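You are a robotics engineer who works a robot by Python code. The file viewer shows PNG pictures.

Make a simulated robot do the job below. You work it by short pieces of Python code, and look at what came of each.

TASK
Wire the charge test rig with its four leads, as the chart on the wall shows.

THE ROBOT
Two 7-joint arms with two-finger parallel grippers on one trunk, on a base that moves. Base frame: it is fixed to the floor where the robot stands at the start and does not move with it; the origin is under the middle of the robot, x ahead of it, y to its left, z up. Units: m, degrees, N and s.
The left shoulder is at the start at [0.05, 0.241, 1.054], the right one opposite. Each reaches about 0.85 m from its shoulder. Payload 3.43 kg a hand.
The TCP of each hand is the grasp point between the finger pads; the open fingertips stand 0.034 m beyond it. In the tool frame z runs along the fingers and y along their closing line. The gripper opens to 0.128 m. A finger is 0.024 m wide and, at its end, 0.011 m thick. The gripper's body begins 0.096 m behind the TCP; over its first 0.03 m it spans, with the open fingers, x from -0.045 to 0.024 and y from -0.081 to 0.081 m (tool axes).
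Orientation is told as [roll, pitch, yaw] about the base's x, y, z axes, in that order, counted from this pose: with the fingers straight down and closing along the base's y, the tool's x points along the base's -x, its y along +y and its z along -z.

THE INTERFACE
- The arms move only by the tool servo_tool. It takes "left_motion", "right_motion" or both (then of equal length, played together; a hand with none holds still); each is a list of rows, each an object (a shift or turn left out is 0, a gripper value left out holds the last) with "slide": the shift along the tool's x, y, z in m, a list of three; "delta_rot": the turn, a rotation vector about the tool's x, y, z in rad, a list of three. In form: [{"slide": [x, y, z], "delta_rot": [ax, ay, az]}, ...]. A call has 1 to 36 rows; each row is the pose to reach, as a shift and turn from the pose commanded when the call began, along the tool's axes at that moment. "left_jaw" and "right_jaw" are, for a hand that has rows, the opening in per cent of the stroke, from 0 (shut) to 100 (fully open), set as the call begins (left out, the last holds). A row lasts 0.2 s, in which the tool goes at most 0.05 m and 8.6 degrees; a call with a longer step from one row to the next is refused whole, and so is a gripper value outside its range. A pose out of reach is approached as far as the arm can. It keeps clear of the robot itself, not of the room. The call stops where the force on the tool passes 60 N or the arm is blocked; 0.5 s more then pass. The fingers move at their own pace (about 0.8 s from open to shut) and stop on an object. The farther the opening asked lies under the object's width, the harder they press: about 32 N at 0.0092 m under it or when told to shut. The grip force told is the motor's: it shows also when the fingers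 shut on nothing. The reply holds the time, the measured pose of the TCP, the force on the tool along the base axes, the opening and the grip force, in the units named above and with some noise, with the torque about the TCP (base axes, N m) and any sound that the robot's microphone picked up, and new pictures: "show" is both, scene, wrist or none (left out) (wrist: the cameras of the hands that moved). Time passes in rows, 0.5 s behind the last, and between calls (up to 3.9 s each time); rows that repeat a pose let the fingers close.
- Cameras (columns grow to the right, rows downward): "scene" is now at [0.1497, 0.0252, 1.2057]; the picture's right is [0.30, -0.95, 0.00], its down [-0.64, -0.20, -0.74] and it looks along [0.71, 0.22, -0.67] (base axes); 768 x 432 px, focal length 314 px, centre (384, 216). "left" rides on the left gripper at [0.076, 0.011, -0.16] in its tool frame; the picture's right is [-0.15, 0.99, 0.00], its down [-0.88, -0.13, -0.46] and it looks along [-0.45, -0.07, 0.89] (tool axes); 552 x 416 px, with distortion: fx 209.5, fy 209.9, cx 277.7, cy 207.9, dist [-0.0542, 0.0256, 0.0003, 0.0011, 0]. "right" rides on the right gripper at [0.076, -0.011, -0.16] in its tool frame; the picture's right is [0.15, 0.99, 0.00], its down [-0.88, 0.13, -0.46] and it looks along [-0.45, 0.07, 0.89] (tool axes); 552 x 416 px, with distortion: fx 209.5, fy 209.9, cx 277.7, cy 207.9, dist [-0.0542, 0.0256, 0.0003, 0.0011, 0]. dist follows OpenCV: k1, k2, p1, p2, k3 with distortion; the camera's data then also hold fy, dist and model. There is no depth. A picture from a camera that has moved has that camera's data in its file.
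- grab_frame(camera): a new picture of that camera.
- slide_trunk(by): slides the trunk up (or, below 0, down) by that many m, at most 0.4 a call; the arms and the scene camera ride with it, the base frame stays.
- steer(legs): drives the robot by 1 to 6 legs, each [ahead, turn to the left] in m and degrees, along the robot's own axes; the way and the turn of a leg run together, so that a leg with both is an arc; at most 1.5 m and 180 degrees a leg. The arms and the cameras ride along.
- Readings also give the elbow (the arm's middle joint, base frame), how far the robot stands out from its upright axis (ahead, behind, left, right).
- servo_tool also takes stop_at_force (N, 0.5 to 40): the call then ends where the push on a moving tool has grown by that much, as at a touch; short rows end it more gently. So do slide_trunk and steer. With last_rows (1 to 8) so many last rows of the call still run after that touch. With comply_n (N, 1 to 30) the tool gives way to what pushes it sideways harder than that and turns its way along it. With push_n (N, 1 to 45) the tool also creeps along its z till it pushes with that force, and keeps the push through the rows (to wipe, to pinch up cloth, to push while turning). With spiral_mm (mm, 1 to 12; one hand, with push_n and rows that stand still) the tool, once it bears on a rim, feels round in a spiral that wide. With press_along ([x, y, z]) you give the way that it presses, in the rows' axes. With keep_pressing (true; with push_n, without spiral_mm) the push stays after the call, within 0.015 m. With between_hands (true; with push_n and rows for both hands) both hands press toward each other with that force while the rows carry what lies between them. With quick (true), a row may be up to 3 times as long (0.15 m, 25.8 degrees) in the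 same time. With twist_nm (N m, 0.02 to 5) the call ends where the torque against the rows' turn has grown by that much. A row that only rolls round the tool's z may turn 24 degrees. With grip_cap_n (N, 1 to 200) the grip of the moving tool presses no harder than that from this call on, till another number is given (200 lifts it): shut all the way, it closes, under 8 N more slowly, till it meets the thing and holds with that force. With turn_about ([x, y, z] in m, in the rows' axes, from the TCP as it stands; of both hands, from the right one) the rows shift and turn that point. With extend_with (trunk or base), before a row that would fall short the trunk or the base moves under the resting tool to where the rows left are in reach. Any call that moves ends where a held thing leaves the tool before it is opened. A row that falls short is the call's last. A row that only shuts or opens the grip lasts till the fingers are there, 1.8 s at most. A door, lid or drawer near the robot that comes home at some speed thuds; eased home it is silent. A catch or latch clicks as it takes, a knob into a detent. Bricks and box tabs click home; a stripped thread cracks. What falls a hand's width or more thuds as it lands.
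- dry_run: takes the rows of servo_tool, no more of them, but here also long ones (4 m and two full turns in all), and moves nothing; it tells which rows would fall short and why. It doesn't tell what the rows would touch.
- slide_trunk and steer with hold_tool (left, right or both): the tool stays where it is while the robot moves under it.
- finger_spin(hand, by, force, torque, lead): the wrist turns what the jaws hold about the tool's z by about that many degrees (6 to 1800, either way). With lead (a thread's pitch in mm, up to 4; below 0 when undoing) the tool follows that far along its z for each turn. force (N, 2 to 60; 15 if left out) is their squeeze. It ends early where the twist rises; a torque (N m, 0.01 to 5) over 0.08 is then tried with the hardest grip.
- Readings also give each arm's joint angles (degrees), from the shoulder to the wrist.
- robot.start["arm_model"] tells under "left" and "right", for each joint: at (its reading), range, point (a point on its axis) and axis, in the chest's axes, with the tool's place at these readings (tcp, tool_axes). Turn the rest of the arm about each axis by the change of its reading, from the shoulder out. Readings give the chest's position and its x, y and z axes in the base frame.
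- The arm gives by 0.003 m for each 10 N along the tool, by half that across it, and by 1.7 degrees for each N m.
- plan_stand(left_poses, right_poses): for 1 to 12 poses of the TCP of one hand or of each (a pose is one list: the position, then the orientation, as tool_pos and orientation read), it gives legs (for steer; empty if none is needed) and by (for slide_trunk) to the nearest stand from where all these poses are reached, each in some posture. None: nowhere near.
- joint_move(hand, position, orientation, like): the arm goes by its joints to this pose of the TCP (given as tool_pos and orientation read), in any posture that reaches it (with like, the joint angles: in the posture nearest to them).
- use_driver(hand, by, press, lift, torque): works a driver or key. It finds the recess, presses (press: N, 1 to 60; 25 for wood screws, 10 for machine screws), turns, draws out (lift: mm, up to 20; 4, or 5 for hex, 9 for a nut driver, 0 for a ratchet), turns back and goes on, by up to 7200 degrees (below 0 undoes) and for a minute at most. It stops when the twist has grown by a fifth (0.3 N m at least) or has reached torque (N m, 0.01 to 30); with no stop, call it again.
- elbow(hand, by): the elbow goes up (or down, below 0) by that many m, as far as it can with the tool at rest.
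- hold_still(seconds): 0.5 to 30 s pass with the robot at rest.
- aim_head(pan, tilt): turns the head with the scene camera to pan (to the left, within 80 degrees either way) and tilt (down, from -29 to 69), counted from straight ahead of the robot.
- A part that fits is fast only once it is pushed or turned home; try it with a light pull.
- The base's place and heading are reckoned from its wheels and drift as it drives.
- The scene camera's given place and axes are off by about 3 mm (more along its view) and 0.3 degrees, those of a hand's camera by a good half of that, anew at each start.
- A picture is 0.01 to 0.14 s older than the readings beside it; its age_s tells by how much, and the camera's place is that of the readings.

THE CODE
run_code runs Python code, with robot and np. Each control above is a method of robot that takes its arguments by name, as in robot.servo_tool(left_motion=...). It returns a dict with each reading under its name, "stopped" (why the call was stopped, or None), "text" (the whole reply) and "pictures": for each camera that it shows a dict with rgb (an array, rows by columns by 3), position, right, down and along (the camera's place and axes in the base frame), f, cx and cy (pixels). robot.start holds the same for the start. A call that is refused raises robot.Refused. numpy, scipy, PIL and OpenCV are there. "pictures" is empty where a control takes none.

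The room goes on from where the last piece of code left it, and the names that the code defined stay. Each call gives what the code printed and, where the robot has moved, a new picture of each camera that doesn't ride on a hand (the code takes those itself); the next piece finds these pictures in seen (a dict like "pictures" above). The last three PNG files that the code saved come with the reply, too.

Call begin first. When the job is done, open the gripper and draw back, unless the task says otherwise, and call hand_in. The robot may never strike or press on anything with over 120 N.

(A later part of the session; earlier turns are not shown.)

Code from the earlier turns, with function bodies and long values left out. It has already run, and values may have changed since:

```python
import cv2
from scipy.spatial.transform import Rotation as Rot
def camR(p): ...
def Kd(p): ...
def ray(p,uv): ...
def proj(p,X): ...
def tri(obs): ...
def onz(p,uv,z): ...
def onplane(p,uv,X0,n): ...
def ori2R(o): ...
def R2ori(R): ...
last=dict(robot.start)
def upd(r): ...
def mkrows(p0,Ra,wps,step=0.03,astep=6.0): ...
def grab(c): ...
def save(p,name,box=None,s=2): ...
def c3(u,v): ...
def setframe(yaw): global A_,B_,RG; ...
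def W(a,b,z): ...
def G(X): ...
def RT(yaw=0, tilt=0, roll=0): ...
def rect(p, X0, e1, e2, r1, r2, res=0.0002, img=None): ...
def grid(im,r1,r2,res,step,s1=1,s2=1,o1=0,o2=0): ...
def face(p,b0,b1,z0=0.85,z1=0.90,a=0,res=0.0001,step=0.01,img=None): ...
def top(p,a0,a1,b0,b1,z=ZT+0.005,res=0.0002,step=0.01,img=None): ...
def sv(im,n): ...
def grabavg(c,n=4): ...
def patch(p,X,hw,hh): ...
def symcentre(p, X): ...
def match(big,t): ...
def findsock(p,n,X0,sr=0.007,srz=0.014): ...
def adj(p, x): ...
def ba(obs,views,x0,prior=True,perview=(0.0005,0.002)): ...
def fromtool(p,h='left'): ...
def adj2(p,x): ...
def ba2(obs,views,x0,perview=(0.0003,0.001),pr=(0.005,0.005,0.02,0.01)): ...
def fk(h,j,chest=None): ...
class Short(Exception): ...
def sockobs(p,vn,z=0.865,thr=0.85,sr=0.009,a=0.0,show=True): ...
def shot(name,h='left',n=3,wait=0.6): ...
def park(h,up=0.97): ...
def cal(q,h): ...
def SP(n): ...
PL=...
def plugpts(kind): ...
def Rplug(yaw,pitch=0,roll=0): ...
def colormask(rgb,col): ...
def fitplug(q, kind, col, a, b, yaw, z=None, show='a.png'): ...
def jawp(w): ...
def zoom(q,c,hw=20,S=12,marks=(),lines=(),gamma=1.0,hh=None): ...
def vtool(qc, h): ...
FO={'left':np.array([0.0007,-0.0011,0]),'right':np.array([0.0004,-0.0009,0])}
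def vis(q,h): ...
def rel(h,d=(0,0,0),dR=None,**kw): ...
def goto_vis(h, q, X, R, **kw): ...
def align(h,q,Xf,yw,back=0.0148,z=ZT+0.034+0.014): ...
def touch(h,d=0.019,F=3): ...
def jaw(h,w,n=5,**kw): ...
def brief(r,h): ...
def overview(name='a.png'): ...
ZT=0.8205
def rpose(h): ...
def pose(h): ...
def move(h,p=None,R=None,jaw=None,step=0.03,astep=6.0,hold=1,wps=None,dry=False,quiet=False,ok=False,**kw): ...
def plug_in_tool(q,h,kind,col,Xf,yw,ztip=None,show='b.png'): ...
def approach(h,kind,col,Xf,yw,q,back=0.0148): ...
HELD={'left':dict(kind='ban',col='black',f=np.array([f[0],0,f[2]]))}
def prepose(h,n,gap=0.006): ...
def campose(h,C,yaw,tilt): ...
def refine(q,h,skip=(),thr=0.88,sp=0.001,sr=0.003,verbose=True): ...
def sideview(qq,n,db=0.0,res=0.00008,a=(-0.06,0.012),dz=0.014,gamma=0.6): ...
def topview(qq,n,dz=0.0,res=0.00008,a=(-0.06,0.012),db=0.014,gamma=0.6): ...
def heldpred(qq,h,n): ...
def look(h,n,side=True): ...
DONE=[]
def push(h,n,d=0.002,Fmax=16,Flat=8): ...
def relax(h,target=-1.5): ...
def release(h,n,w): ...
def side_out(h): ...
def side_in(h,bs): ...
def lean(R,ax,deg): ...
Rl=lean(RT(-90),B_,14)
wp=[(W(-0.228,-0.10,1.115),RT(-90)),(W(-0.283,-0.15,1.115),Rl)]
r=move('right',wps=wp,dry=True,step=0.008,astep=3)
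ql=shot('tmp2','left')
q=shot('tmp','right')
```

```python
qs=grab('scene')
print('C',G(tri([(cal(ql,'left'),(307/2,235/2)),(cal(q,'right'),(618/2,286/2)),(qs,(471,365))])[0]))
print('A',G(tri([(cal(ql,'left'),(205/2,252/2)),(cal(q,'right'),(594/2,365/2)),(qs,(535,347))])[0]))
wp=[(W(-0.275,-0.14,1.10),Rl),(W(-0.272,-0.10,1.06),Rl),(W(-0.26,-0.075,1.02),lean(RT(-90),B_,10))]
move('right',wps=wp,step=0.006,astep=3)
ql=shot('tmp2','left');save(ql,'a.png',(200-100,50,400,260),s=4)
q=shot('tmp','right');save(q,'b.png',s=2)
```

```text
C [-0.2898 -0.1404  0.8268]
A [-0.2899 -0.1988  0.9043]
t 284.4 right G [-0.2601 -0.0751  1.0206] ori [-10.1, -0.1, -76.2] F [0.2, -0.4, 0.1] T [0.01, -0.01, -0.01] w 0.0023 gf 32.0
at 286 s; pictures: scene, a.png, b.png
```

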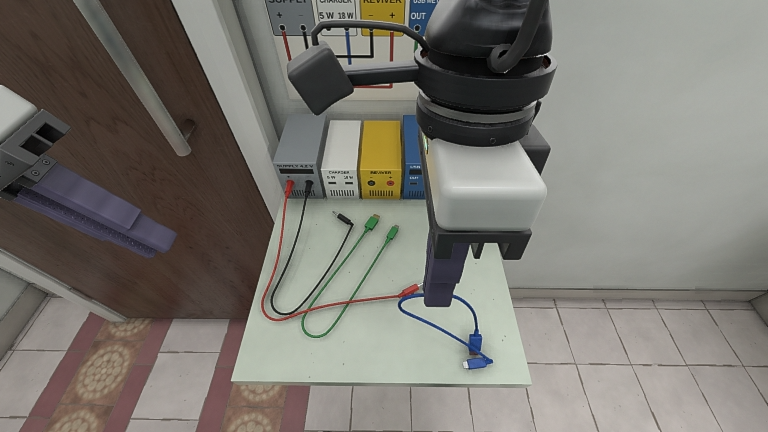

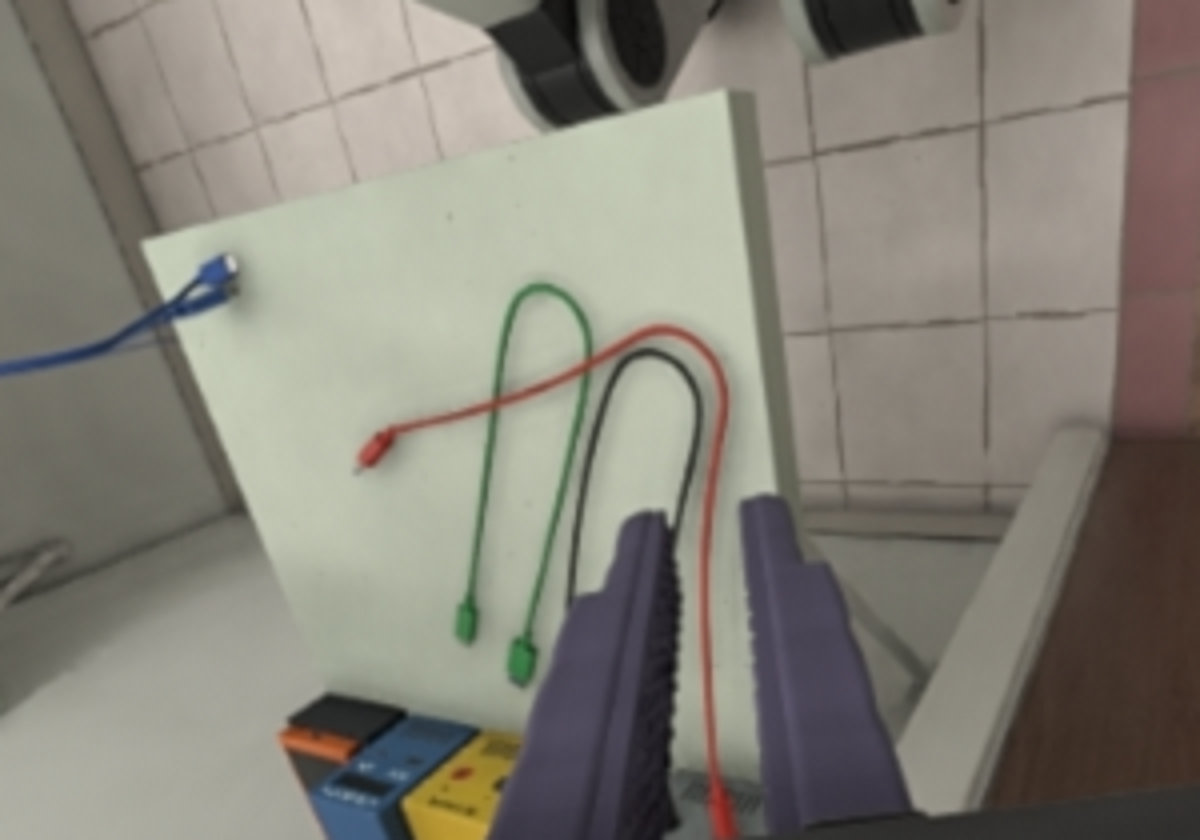

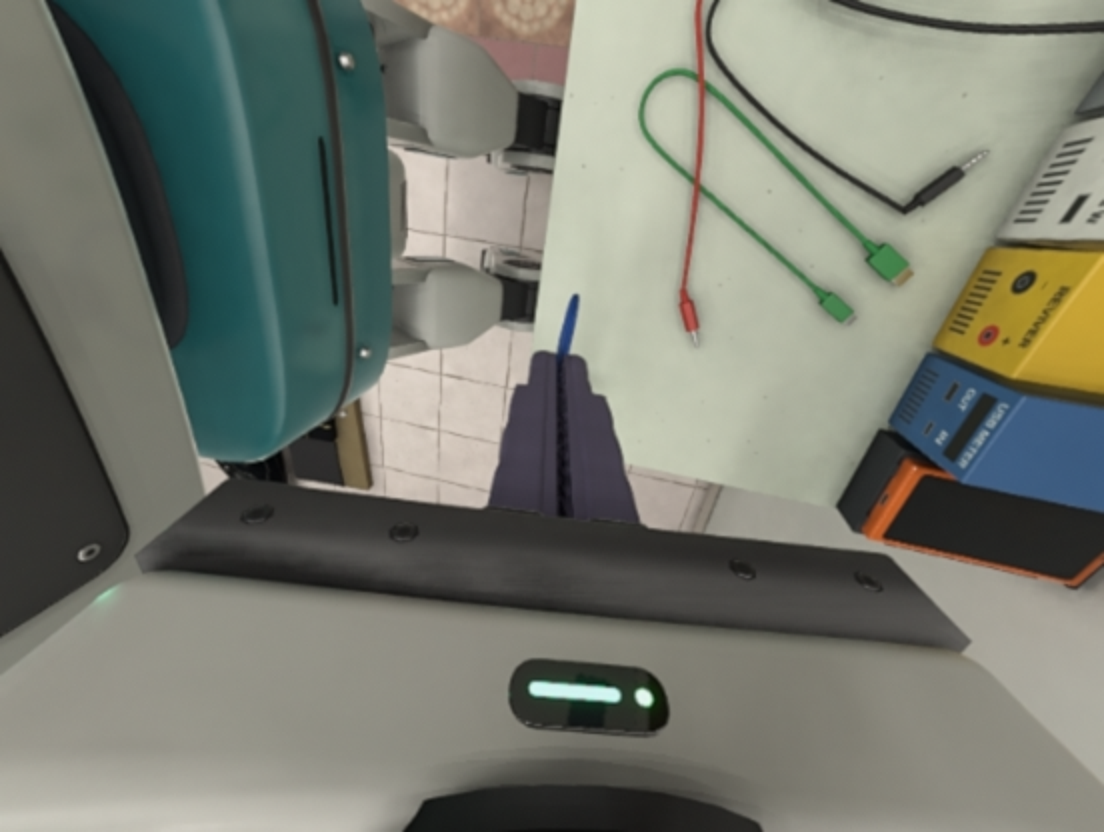

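```python
wp=[(W(-0.225,-0.05,1.02),lean(RT(-90),B_,6)),(W(-0.215,0.0,0.99),RT(-90))]
move('right',wps=wp,step=0.006,astep=3)
ql=shot('tmp2','left');save(ql,'a.png',(100,50,400,260),s=4)
qs=overview('b.png')
```

```text
t 290.1 right G [-0.2152 -0.0004  0.9881] ori [0.3, -0.2, -76.2] F [-1.0, -0.2, 0.9] T [-0.01, 0.01, 0.01] w 0.0023 gf 32.4
at 291 s; pictures: scene, a.png, b.png
```

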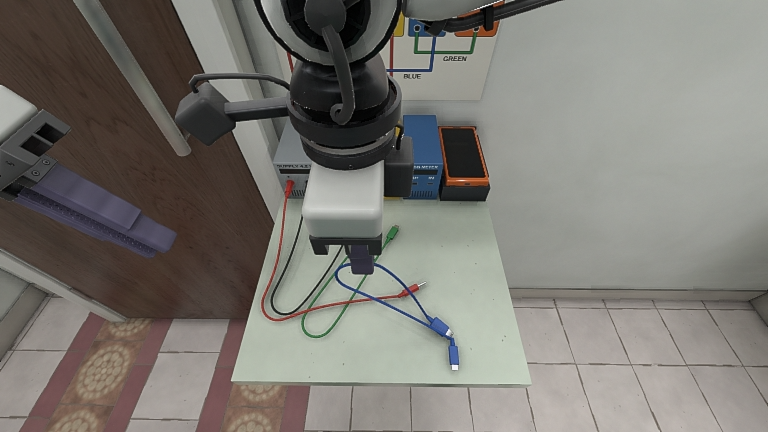

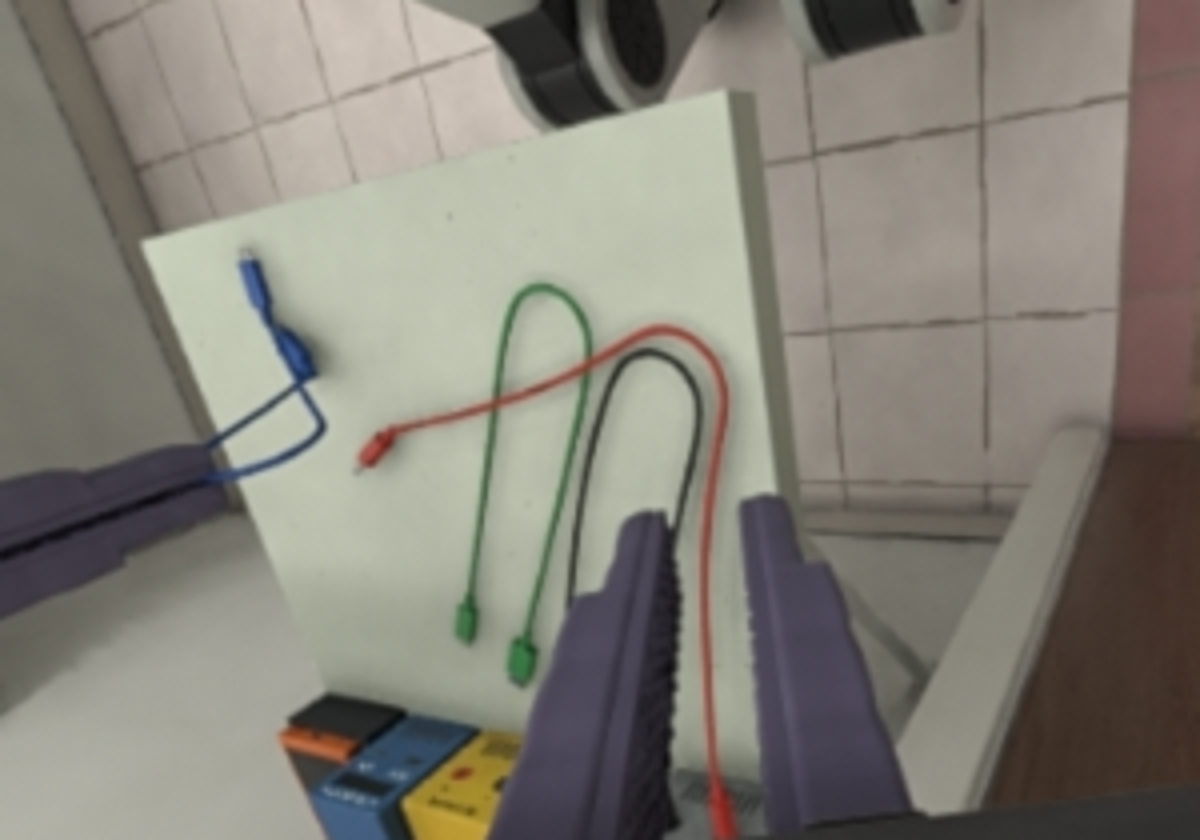

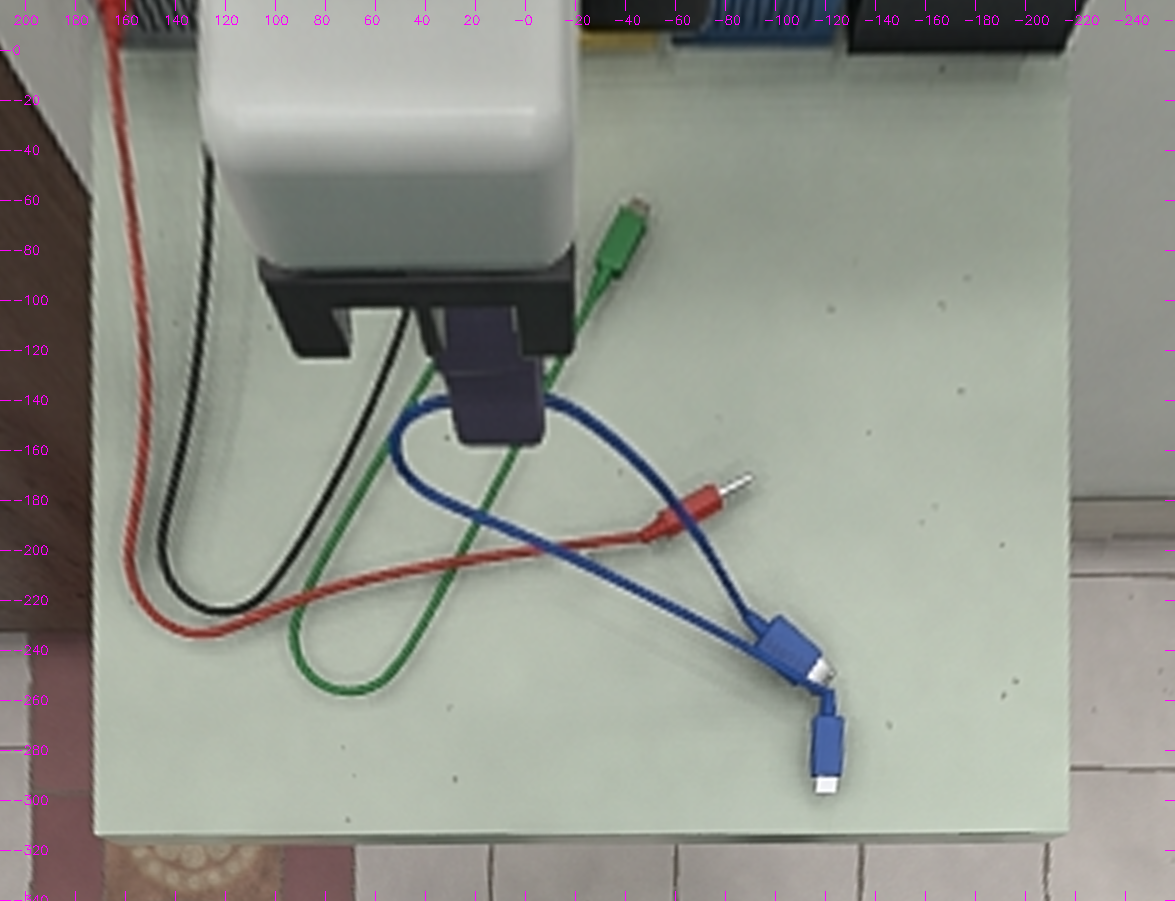

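```python
wp=[(W(-0.20,0.02,0.96),RT(-84)),(W(-0.205,0.03,0.92),RT(-80))]
move('right',wps=wp,step=0.006,astep=3)
ql=shot('tmp2','left');save(ql,'a.png',(100,50,400,260),s=4)
q=shot('tmp','right');save(q,'b.png',s=2)
```

```text
t 294.1 right G [-0.205   0.0308  0.9202] ori [-0.2, 0.0, -66.5] F [0.2, 0.4, -0.3] T [-0.01, 0.01, -0.03] w 0.0023 gf 31.9
at 295 s; pictures: scene, a.png, b.png
```

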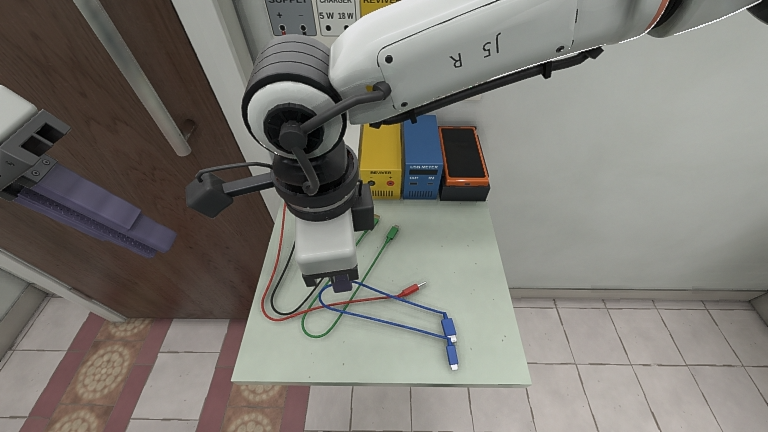

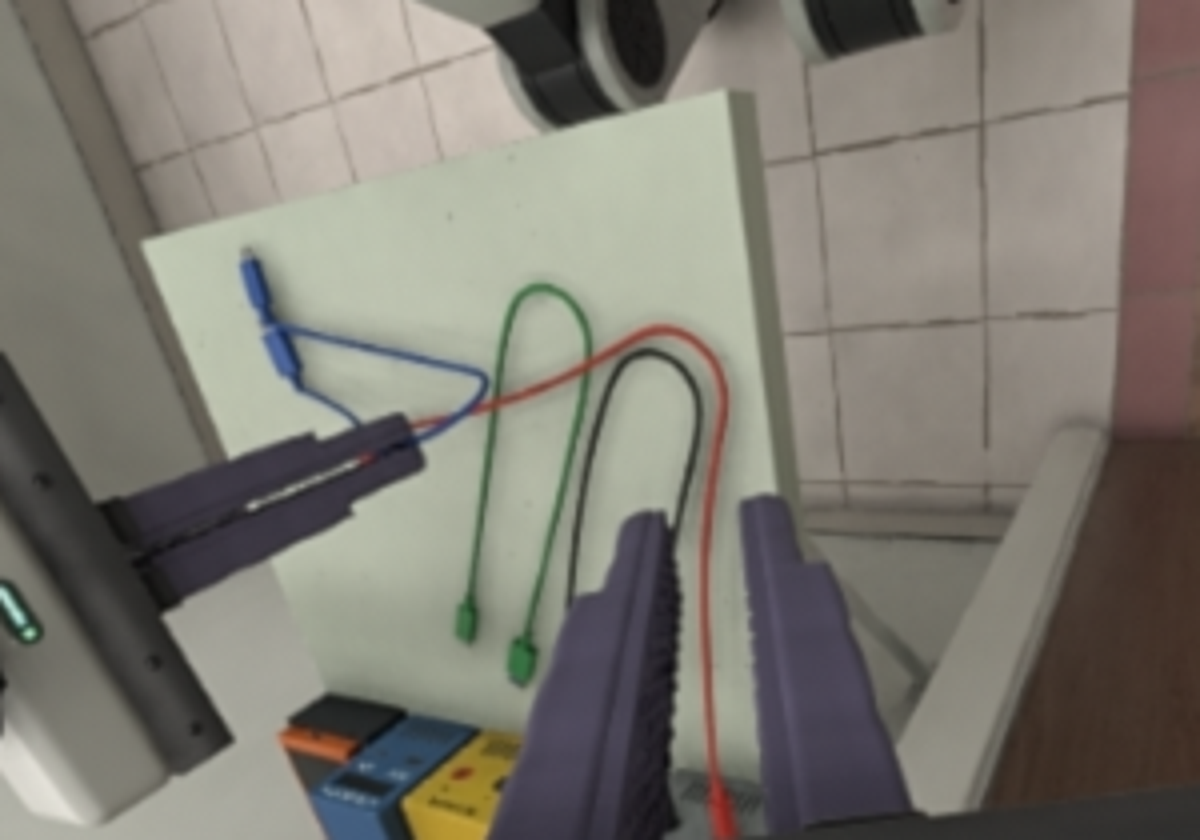

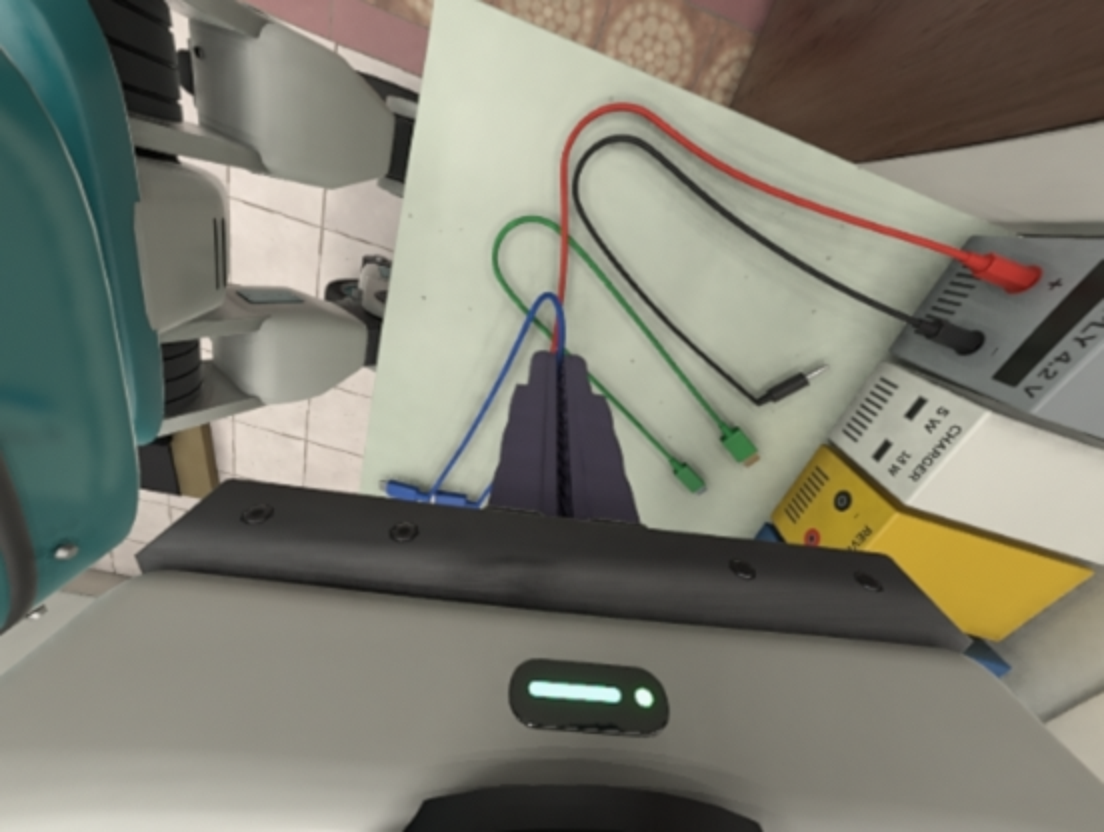

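```python
wp=[(W(-0.235,0.032,0.885),RT(-84)),(W(-0.243,0.032,0.861),RT(-86))]
move('right',wps=wp,step=0.005,astep=3,stop_at_force=4)
jaw('right',0.014)
rel('right',(0,0,0.06),step=0.012,quiet=True)
move('right',W(-0.20,-0.14,0.95),RT(-120),quiet=True,jaw=jawp(0.028))
q=shot('tmp','right');save(q,'b.png',s=2)
sv(top(cal(q,'right'),-0.33,-0.1,-0.22,0.12,z=ZT+0.003,res=0.00025),'a.png')
```

```text
t 298.9 right G [-0.2433  0.0328  0.8604] ori [-0.2, 0.0, -72.1] F [0.6, 0.3, 0.1] T [0.02, 0.0, -0.01] w 0.0023 gf 32.4
t 300.3 right G [-0.2433  0.0328  0.8605] ori [-0.2, 0.0, -72.1] F [-0.6, 0.1, 0.5] T [0.02, 0.02, -0.04] w 0.0143 gf 0.2
at 304 s; pictures: scene, b.png, a.png
```

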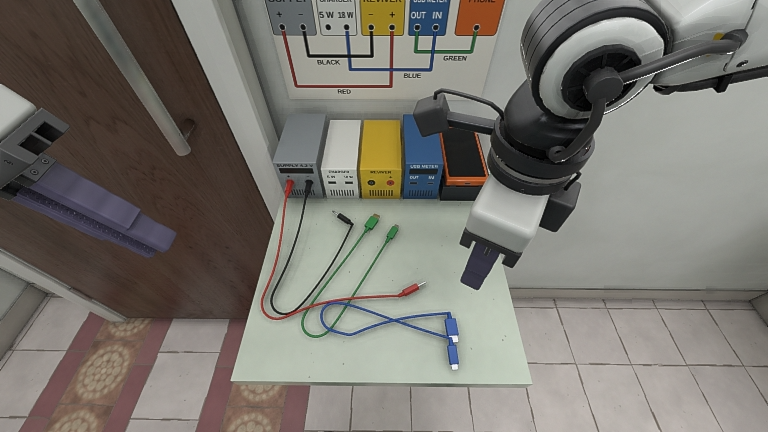

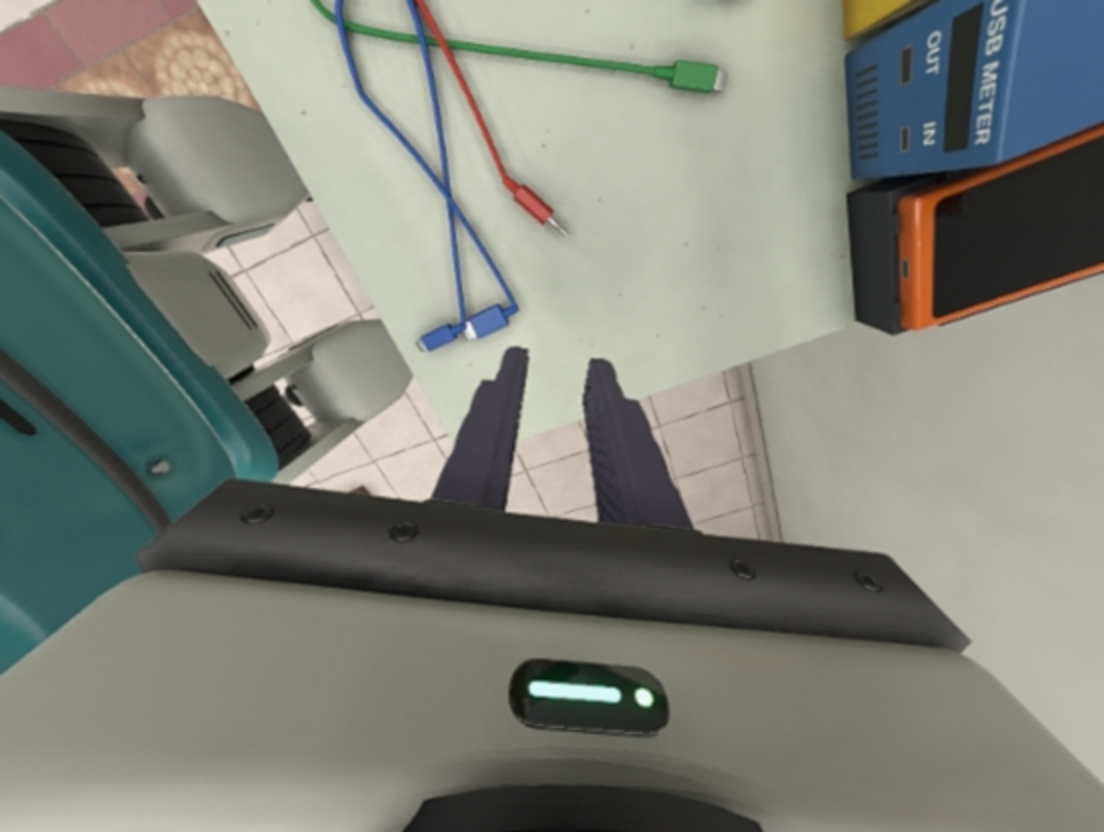

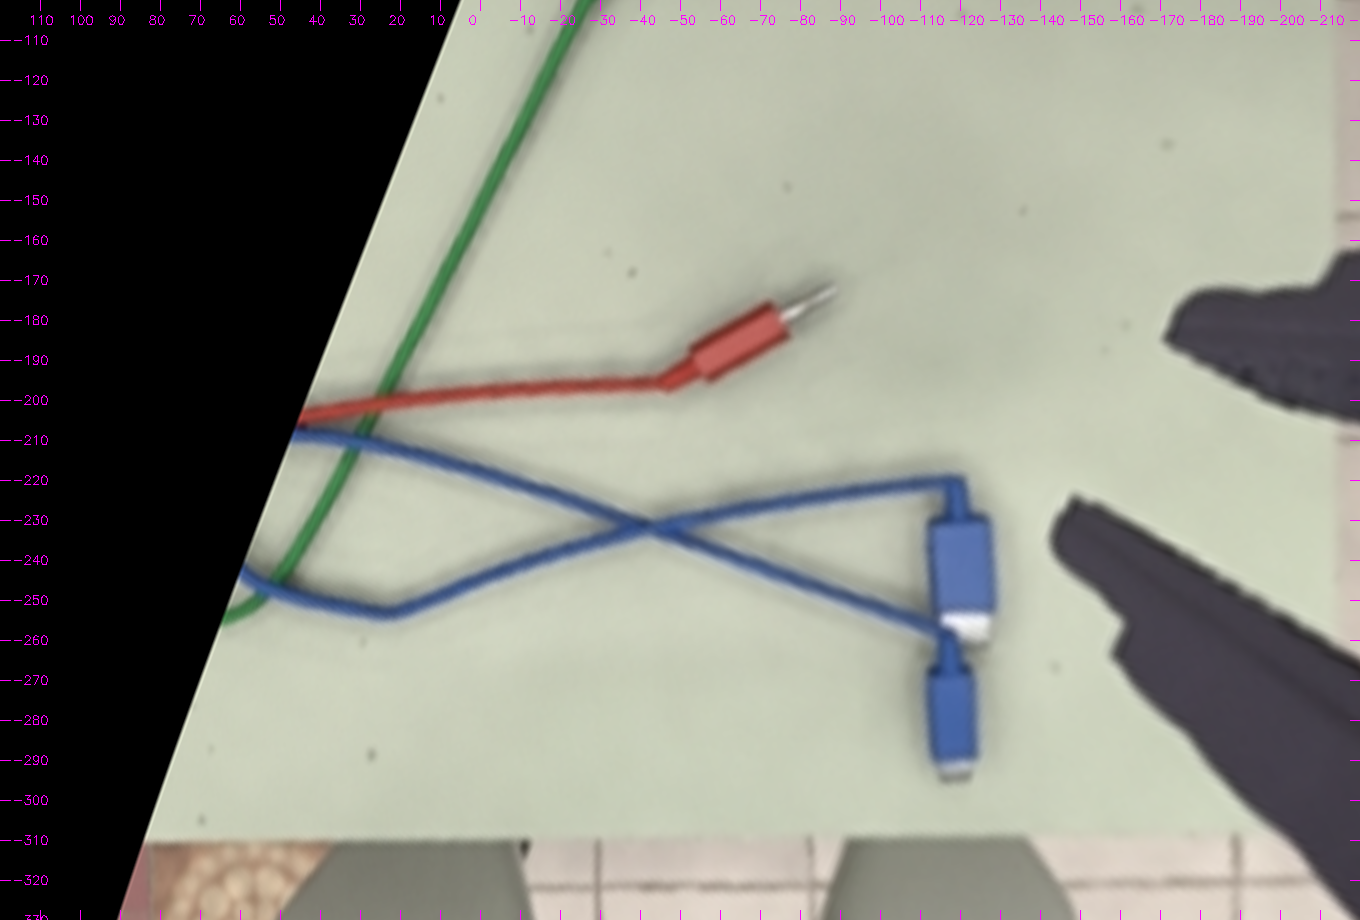

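```python
park('left')
move('right',wps=[(W(-0.10,-0.06,0.94),RT(-27)),(W(-0.083,-0.037,0.895),RT(-27))],jaw=jawp(0.024),step=0.02,quiet=True)
q=shot('tmp','right');Xf,yw=fitplug(cal(q,'right'),'C','green',-0.080,-0.039,-27,show='a.png')
Xf,yw=approach('right','C','green',Xf,yw,q,back=0.0140)
rel('right',(0,0,0.0005))
q=shot('tmp','right');Xf,yw,f,dy=plug_in_tool(q,'right','C','green',Xf,yw,ztip=0.0005)
```

```text
plug front [-0.0704 -0.0423  0.8237] yaw -27.2 centre [-0.0802 -0.0372  0.8237]
plug front [-0.0709 -0.0415  0.8237] yaw -27.5 centre [-0.0806 -0.0364  0.8237]
  front in tool [-0.0161 -0.0001  0.0427] dyaw -0.5
t 316.3 right G [-0.082  -0.0338  0.8537] ori [0.0, -0.3, -13.2] F [-1.1, -0.2, 0.8] T [-0.05, 0.02, 0.01] w 0.0244 gf 0.8
   > stopped in row 20 (right hand): the force on the tool changed by as much as was asked; the commanded pose now lies on the row's line, as far along as the tool got
t 316.8 right G [-0.082  -0.0337  0.8537] ori [0.1, -0.3, -13.2] F [-0.3, -0.4, 0.8] T [0.03, 0.03, 0.01] w 0.0244 gf 0.5
plug front [-0.07   -0.0425  0.8226] yaw -27.5 centre [-0.0798 -0.0374  0.8226]
  front in tool [-0.0155 -0.0014  0.0313] dyaw -0.4
at 317 s; pictures: scene, a.png, b.png
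```

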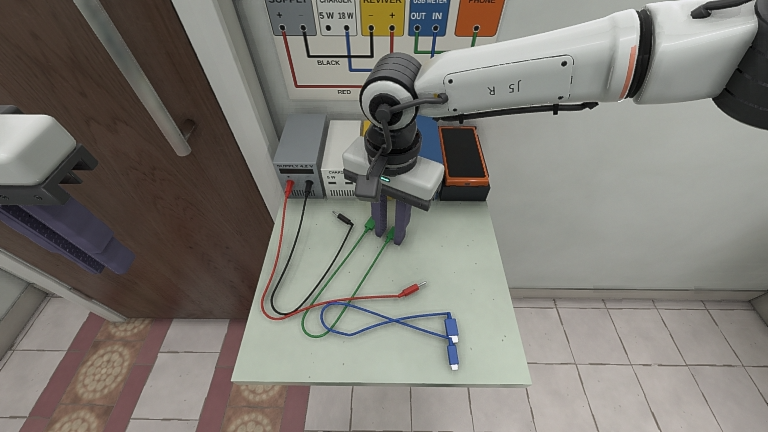

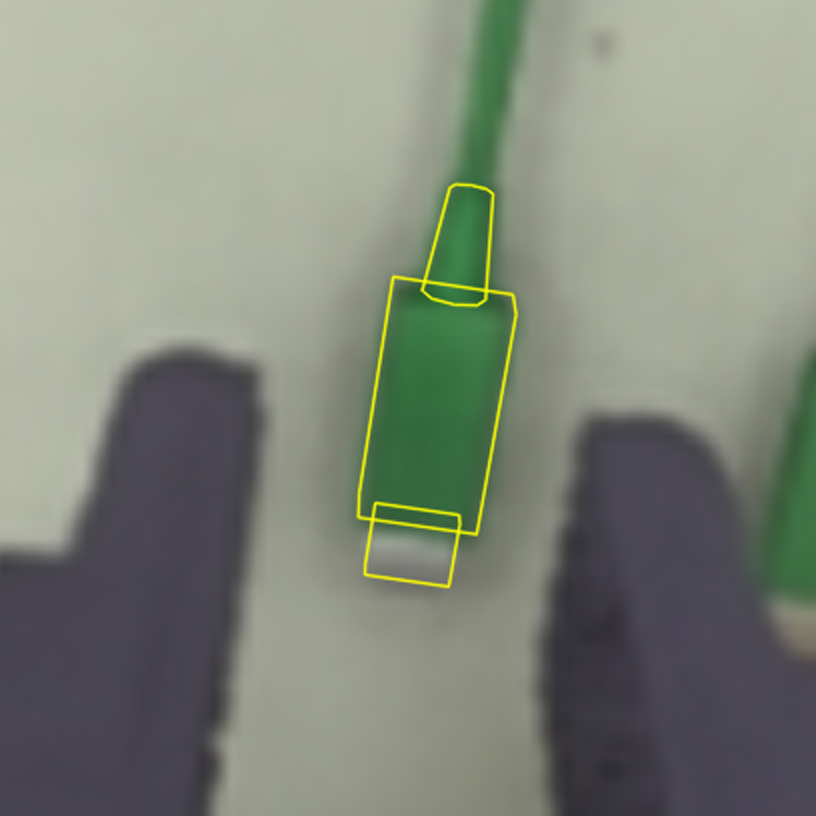

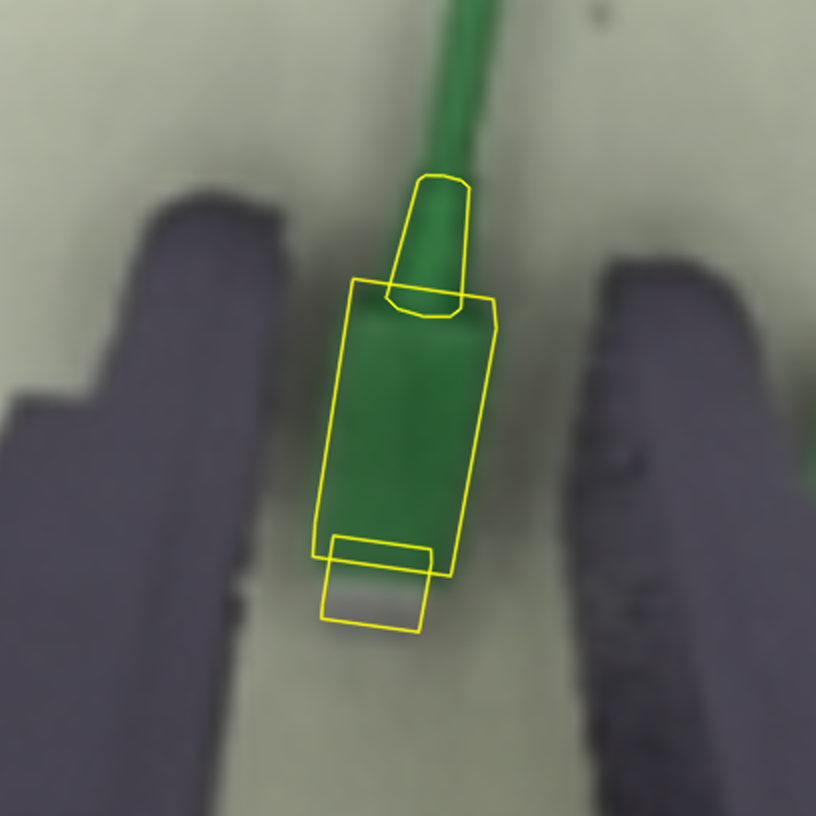

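```python
jaw('right',0.0)
HELD['right']=dict(kind='C',col='green',f=np.array([f[0]-0.0003,0,f[2]]))
rel('right',(0,0,0.025),step=0.008)
q=shot('tmp','right');sv(zoom(q,(277,190),36,10,gamma=0.7,hh=44),'c.png')
pp,RR=prepose('right','ph',0.007)
move('right',wps=[(W(-0.075,-0.12,0.89),RT(-25)),(pp-A_*0.012,RT(-5)),(pp,RR)],step=0.008,astep=3)
qs=overview('b.png')
side_in('left',-0.165)
e=look('right','ph')
```

```text
t 319.0 right G [-0.0819 -0.0337  0.8537] ori [0.3, -0.2, -13.2] F [-0.1, 0.0, 0.2] T [-0.02, 0.0, 0.04] w 0.0109 gf 32.5
t 320.2 right G [-0.0824 -0.0343  0.8798] ori [0.3, -0.1, -13.2] F [0.7, 0.6, 0.6] T [0.0, 0.01, -0.02] w 0.0109 gf 31.9
t 325.4 right G [-0.0299 -0.17    0.8949] ori [-0.1, -0.1, 13.6] F [0.2, 0.1, -0.5] T [0.0, -0.01, -0.05] w 0.0108 gf 31.9
every row is in reach
t 329.2 left G [ 0.0415 -0.0396  0.9543] ori [0.1, -64.0, -11.0] F [0.0, -0.4, 0.0] T [-0.01, 0.02, 0.0] w 0.0644 gf 0.0
right sockets ['c5', 'c18', 'rm', 'out'] corr mm [-0.   0.  -0.3] deg [ 0.01 -0.01  0.16] res 0.11
predicted tip vs socket (a,b,z) mm [-7.2  0.4 -0.3] ori [ 0.03 -0.06 -0.28]
F rig [ 0.5333  0.075  -0.1   ] T rig [-0.0147  0.0242  0.02  ]
left sockets ['rm', 'rp', 'out', 'inn'] corr mm [0.1 1.  0.8] deg [-0.02 -0.07  0.07] res 0.09
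at 330 s; pictures: scene, c.png, b.png, a.png
```

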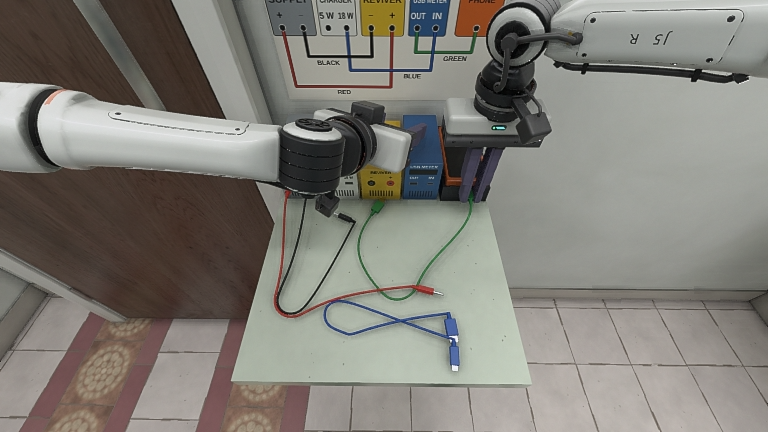

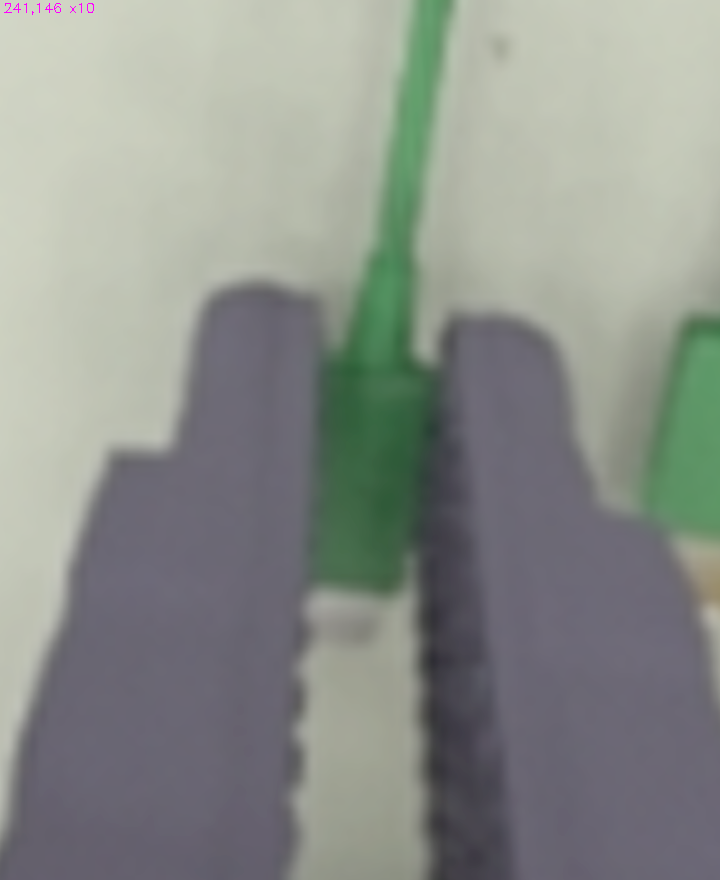

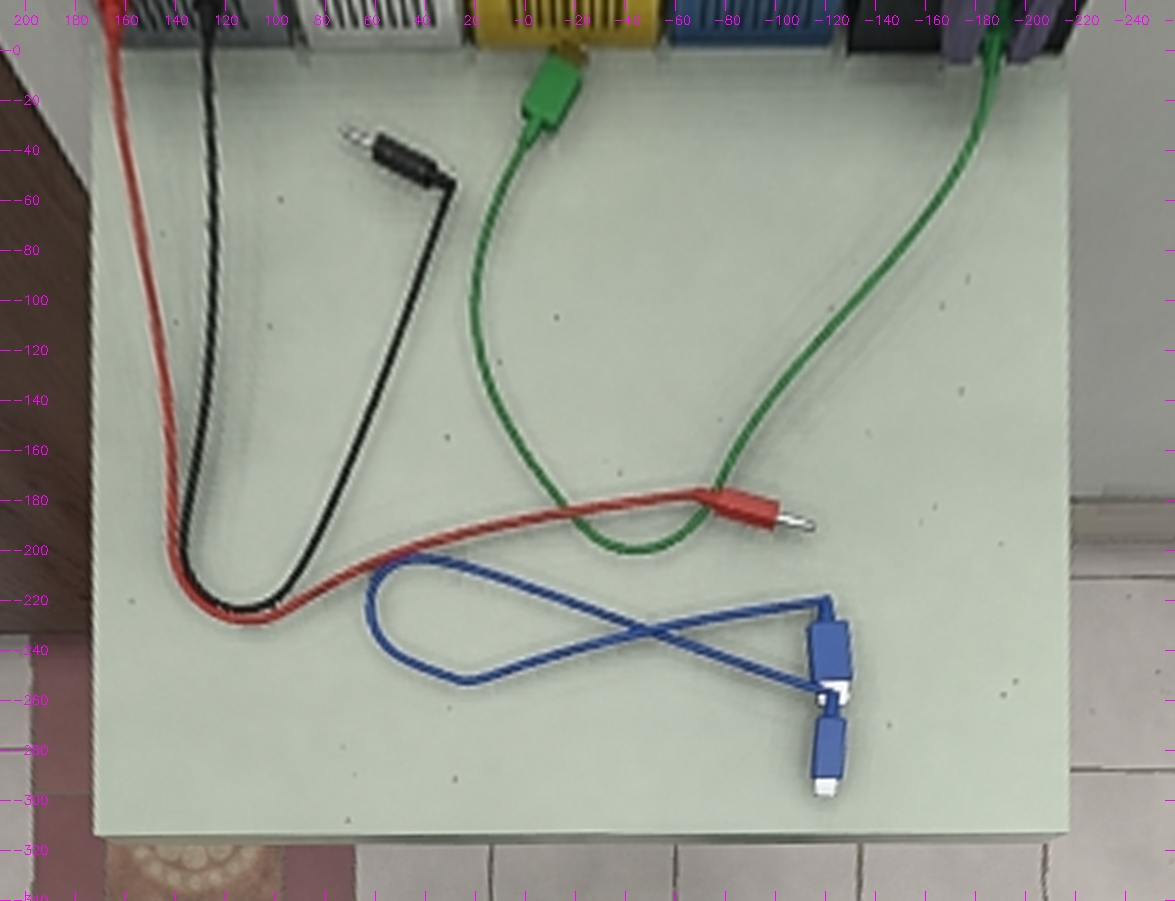

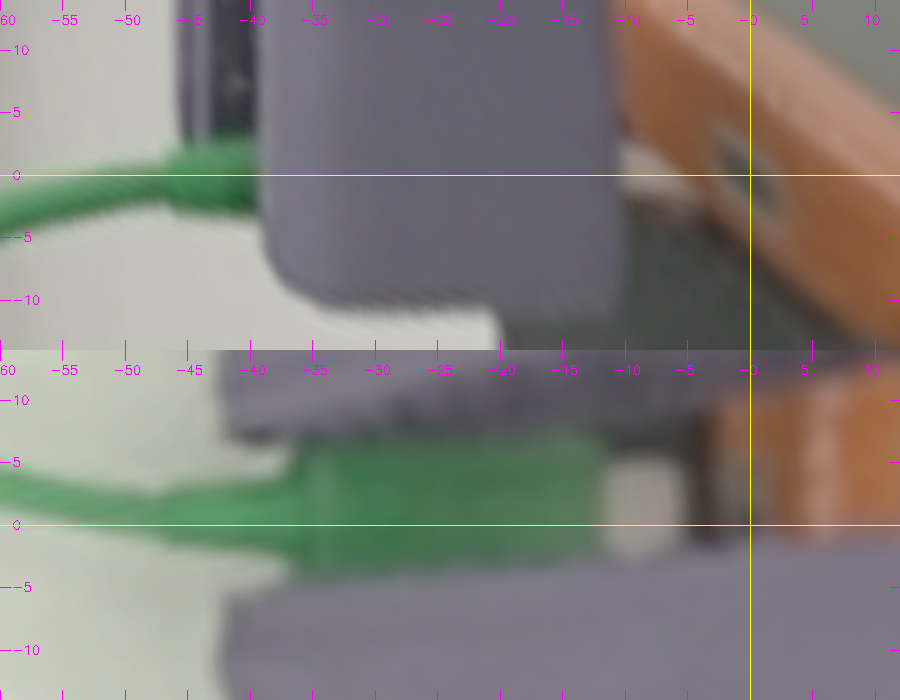

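```python
def overlay(qq,n,kind,tip,S=22,hw=26,hh=16,gamma=0.6,pitch=0,ctr=-0.012):
    d=PL[kind];X=SP(n)+RG@np.array(tip);Rp=Rplug(0,pitch);F0=X-Rp[:,0]*d['pin']
    body,pin,rel_=plugpts(kind);L=[]
    hull=lambda P_:cv2.convexHull(proj(qq,P_).astype(np.float32))[:,0]
    L.append((hull(F0+pin@Rp.T),(255,255,0)));L.append((hull(F0+rel_@Rp.T),(255,255,0)))
    k=len(pin)//2;L.append((proj(qq,F0+pin[k:]@Rp.T),(255,255,0)))
    k=len(body)//2;L.append((proj(qq,F0+body[:k]@Rp.T),(255,160,0)))
    so=pin[:len(pin)//2]*[0,1,1];so=so+np.sign(so)*0.0003
    L.append((proj(qq,SP(n)+so@RG.T),(0,255,255)))
    im=zoom(qq,proj(qq,SP(n)+A_*ctr),hw,S,lines=L,gamma=gamma,hh=hh);return im[::-1,::-1]
def look2(h,n,adjust=(0,0,0),side=True):
    o='right' if h=='left' else 'left';global QH,QS
    QH=refine(shot('tmp',h,n=4),h,skip=(n,)+tuple(DONE));e=heldpred(QH,h,n)+adjust;kind=HELD[h]['kind']
    print('F rig',np.array(last[h+'_ft_force'])@RG)
    sv(np.ascontiguousarray(overlay(QH,n,kind,e,S=18,hw=18,hh=32,ctr=-0.02)),'b.png')
    if side:
        QS=refine(shot('tmp2',o,wait=0,n=4),o,skip=tuple(DONE));sv(np.ascontiguousarray(overlay(QS,n,kind,e,S=16,hw=46,hh=24,ctr=-0.02)),'a.png')
    return e
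rel('right',(0.003,-0.0009,0),step=0.002,quiet=True)
e=look2('right','ph')
```

```text
right sockets ['c5', 'c18', 'rm', 'out'] corr mm [-0.3 -0.1 -0.7] deg [ 0.06 -0.02  0.11] res 0.08
predicted tip vs socket (a,b,z) mm [-4.6 -0.6 -0.3] ori [-0.02 -0.04 -0.29]
F rig [ 0.0733 -0.121  -0.1   ]
left sockets ['rm', 'rp', 'out', 'inn'] corr mm [0.1 1.1 0.8] deg [-0.02 -0.07  0.07] res 0.1
at 331 s; pictures: scene, b.png, a.png
```

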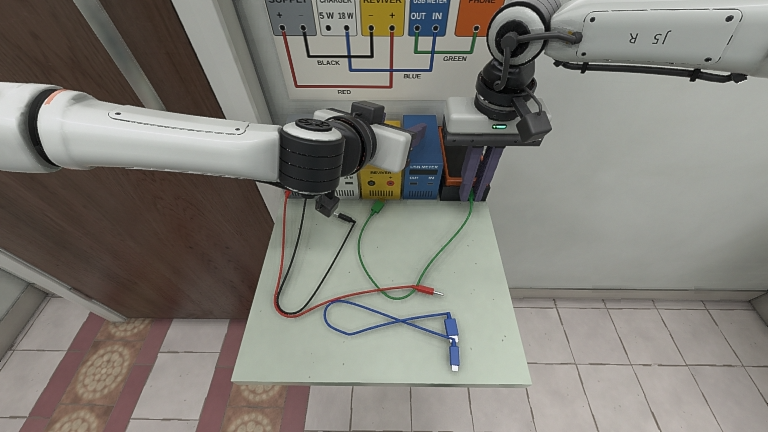

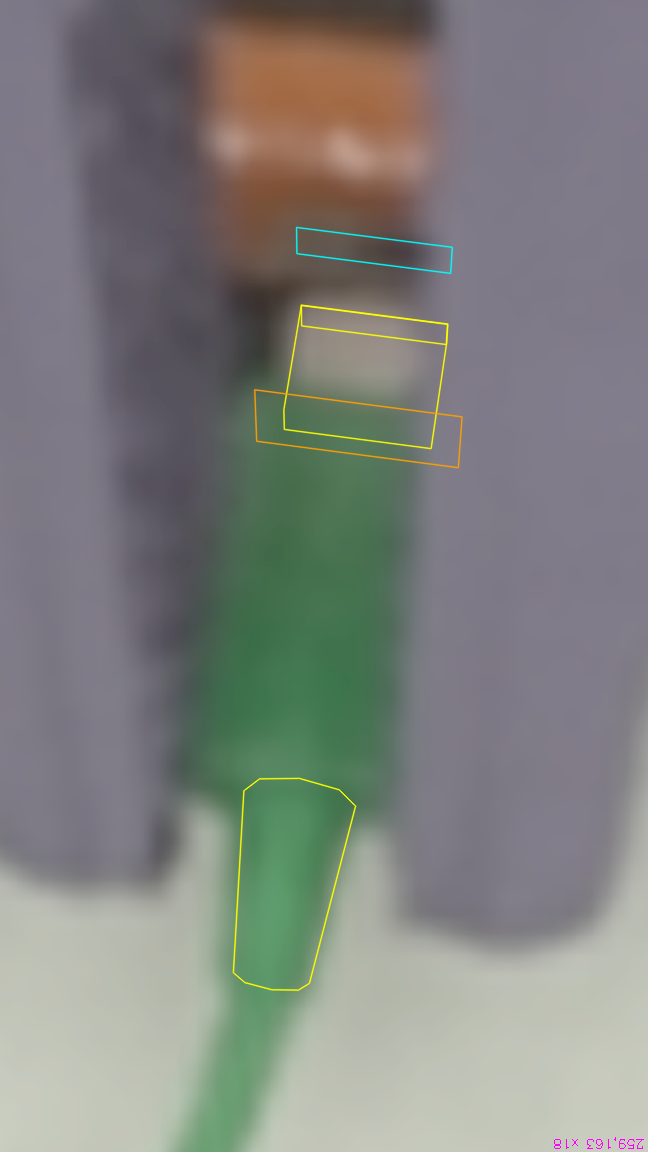

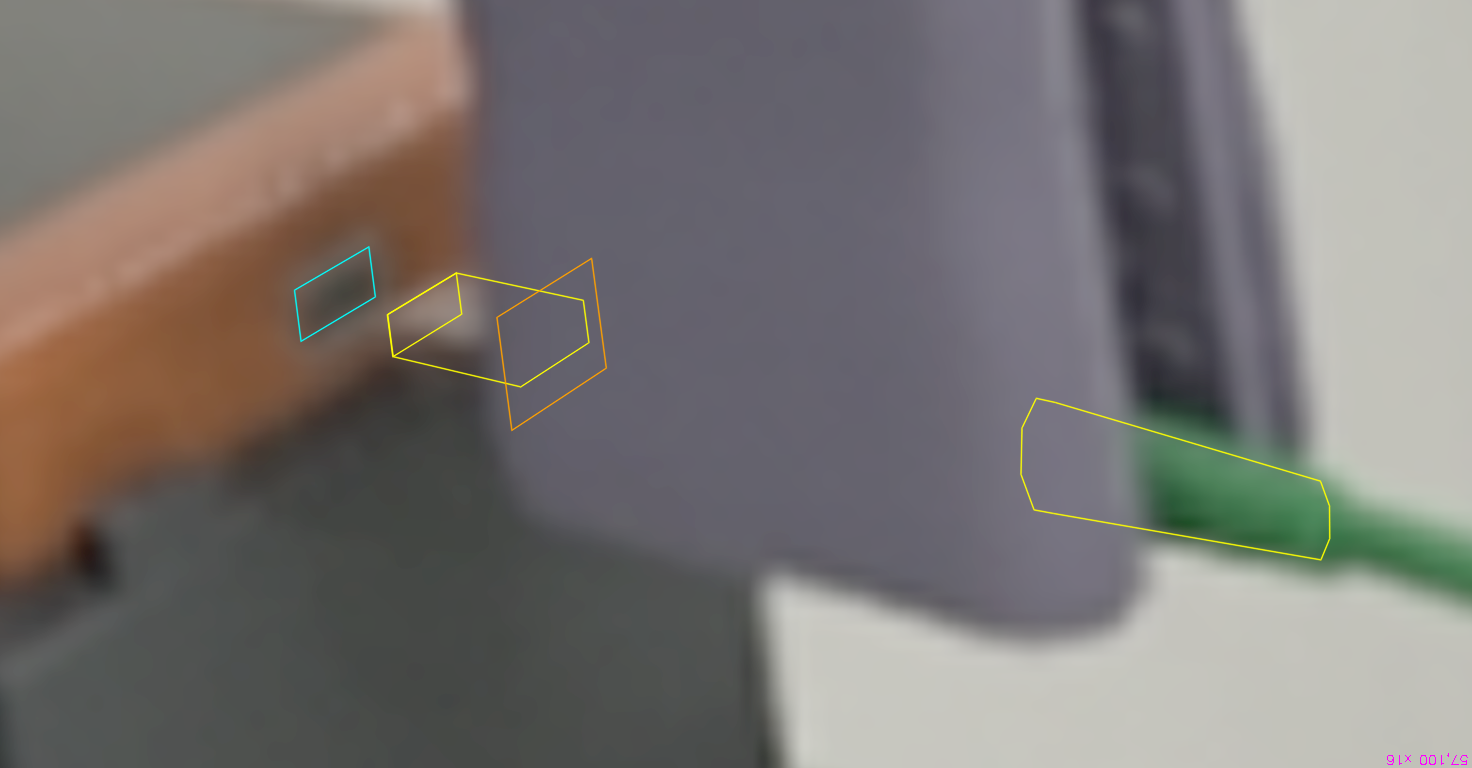

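```python
FO['right']=FO['right']+np.array([0,0.0005,0])
F,s_=push('right',6,0.0015,5,4)
e=look2('right','ph')
```

```text
0 [-0.0248 -0.17    0.8963] [-0.8  0.9 -0.1] []
1 [-0.024  -0.1702  0.8961] [-1.7  0.2 -0.1] []
2 [-0.0223 -0.1701  0.8946] [-3.5 -0.8 -0.1] []
3 [-0.0218 -0.1712  0.8957] [-3.8 -0.4  0.1] []
4 [-0.0196 -0.1713  0.8954] [-6.5 -1.3  2.6] []
right sockets ['c5', 'c18', 'rm', 'out'] corr mm [-0.5 -0.4 -0.6] deg [ 0.08 -0.04  0.15] res 0.1
predicted tip vs socket (a,b,z) mm [ 1.  -0.3 -0. ] ori [-0.08  0.13 -0.33]
F rig [-7.0058 -0.8535  1.6   ]
left sockets ['rm', 'rp', 'out', 'inn'] corr mm [-0.2  1.   1. ] deg [-0.02 -0.07  0.07] res 0.12
at 337 s; pictures: scene, b.png, a.png
```

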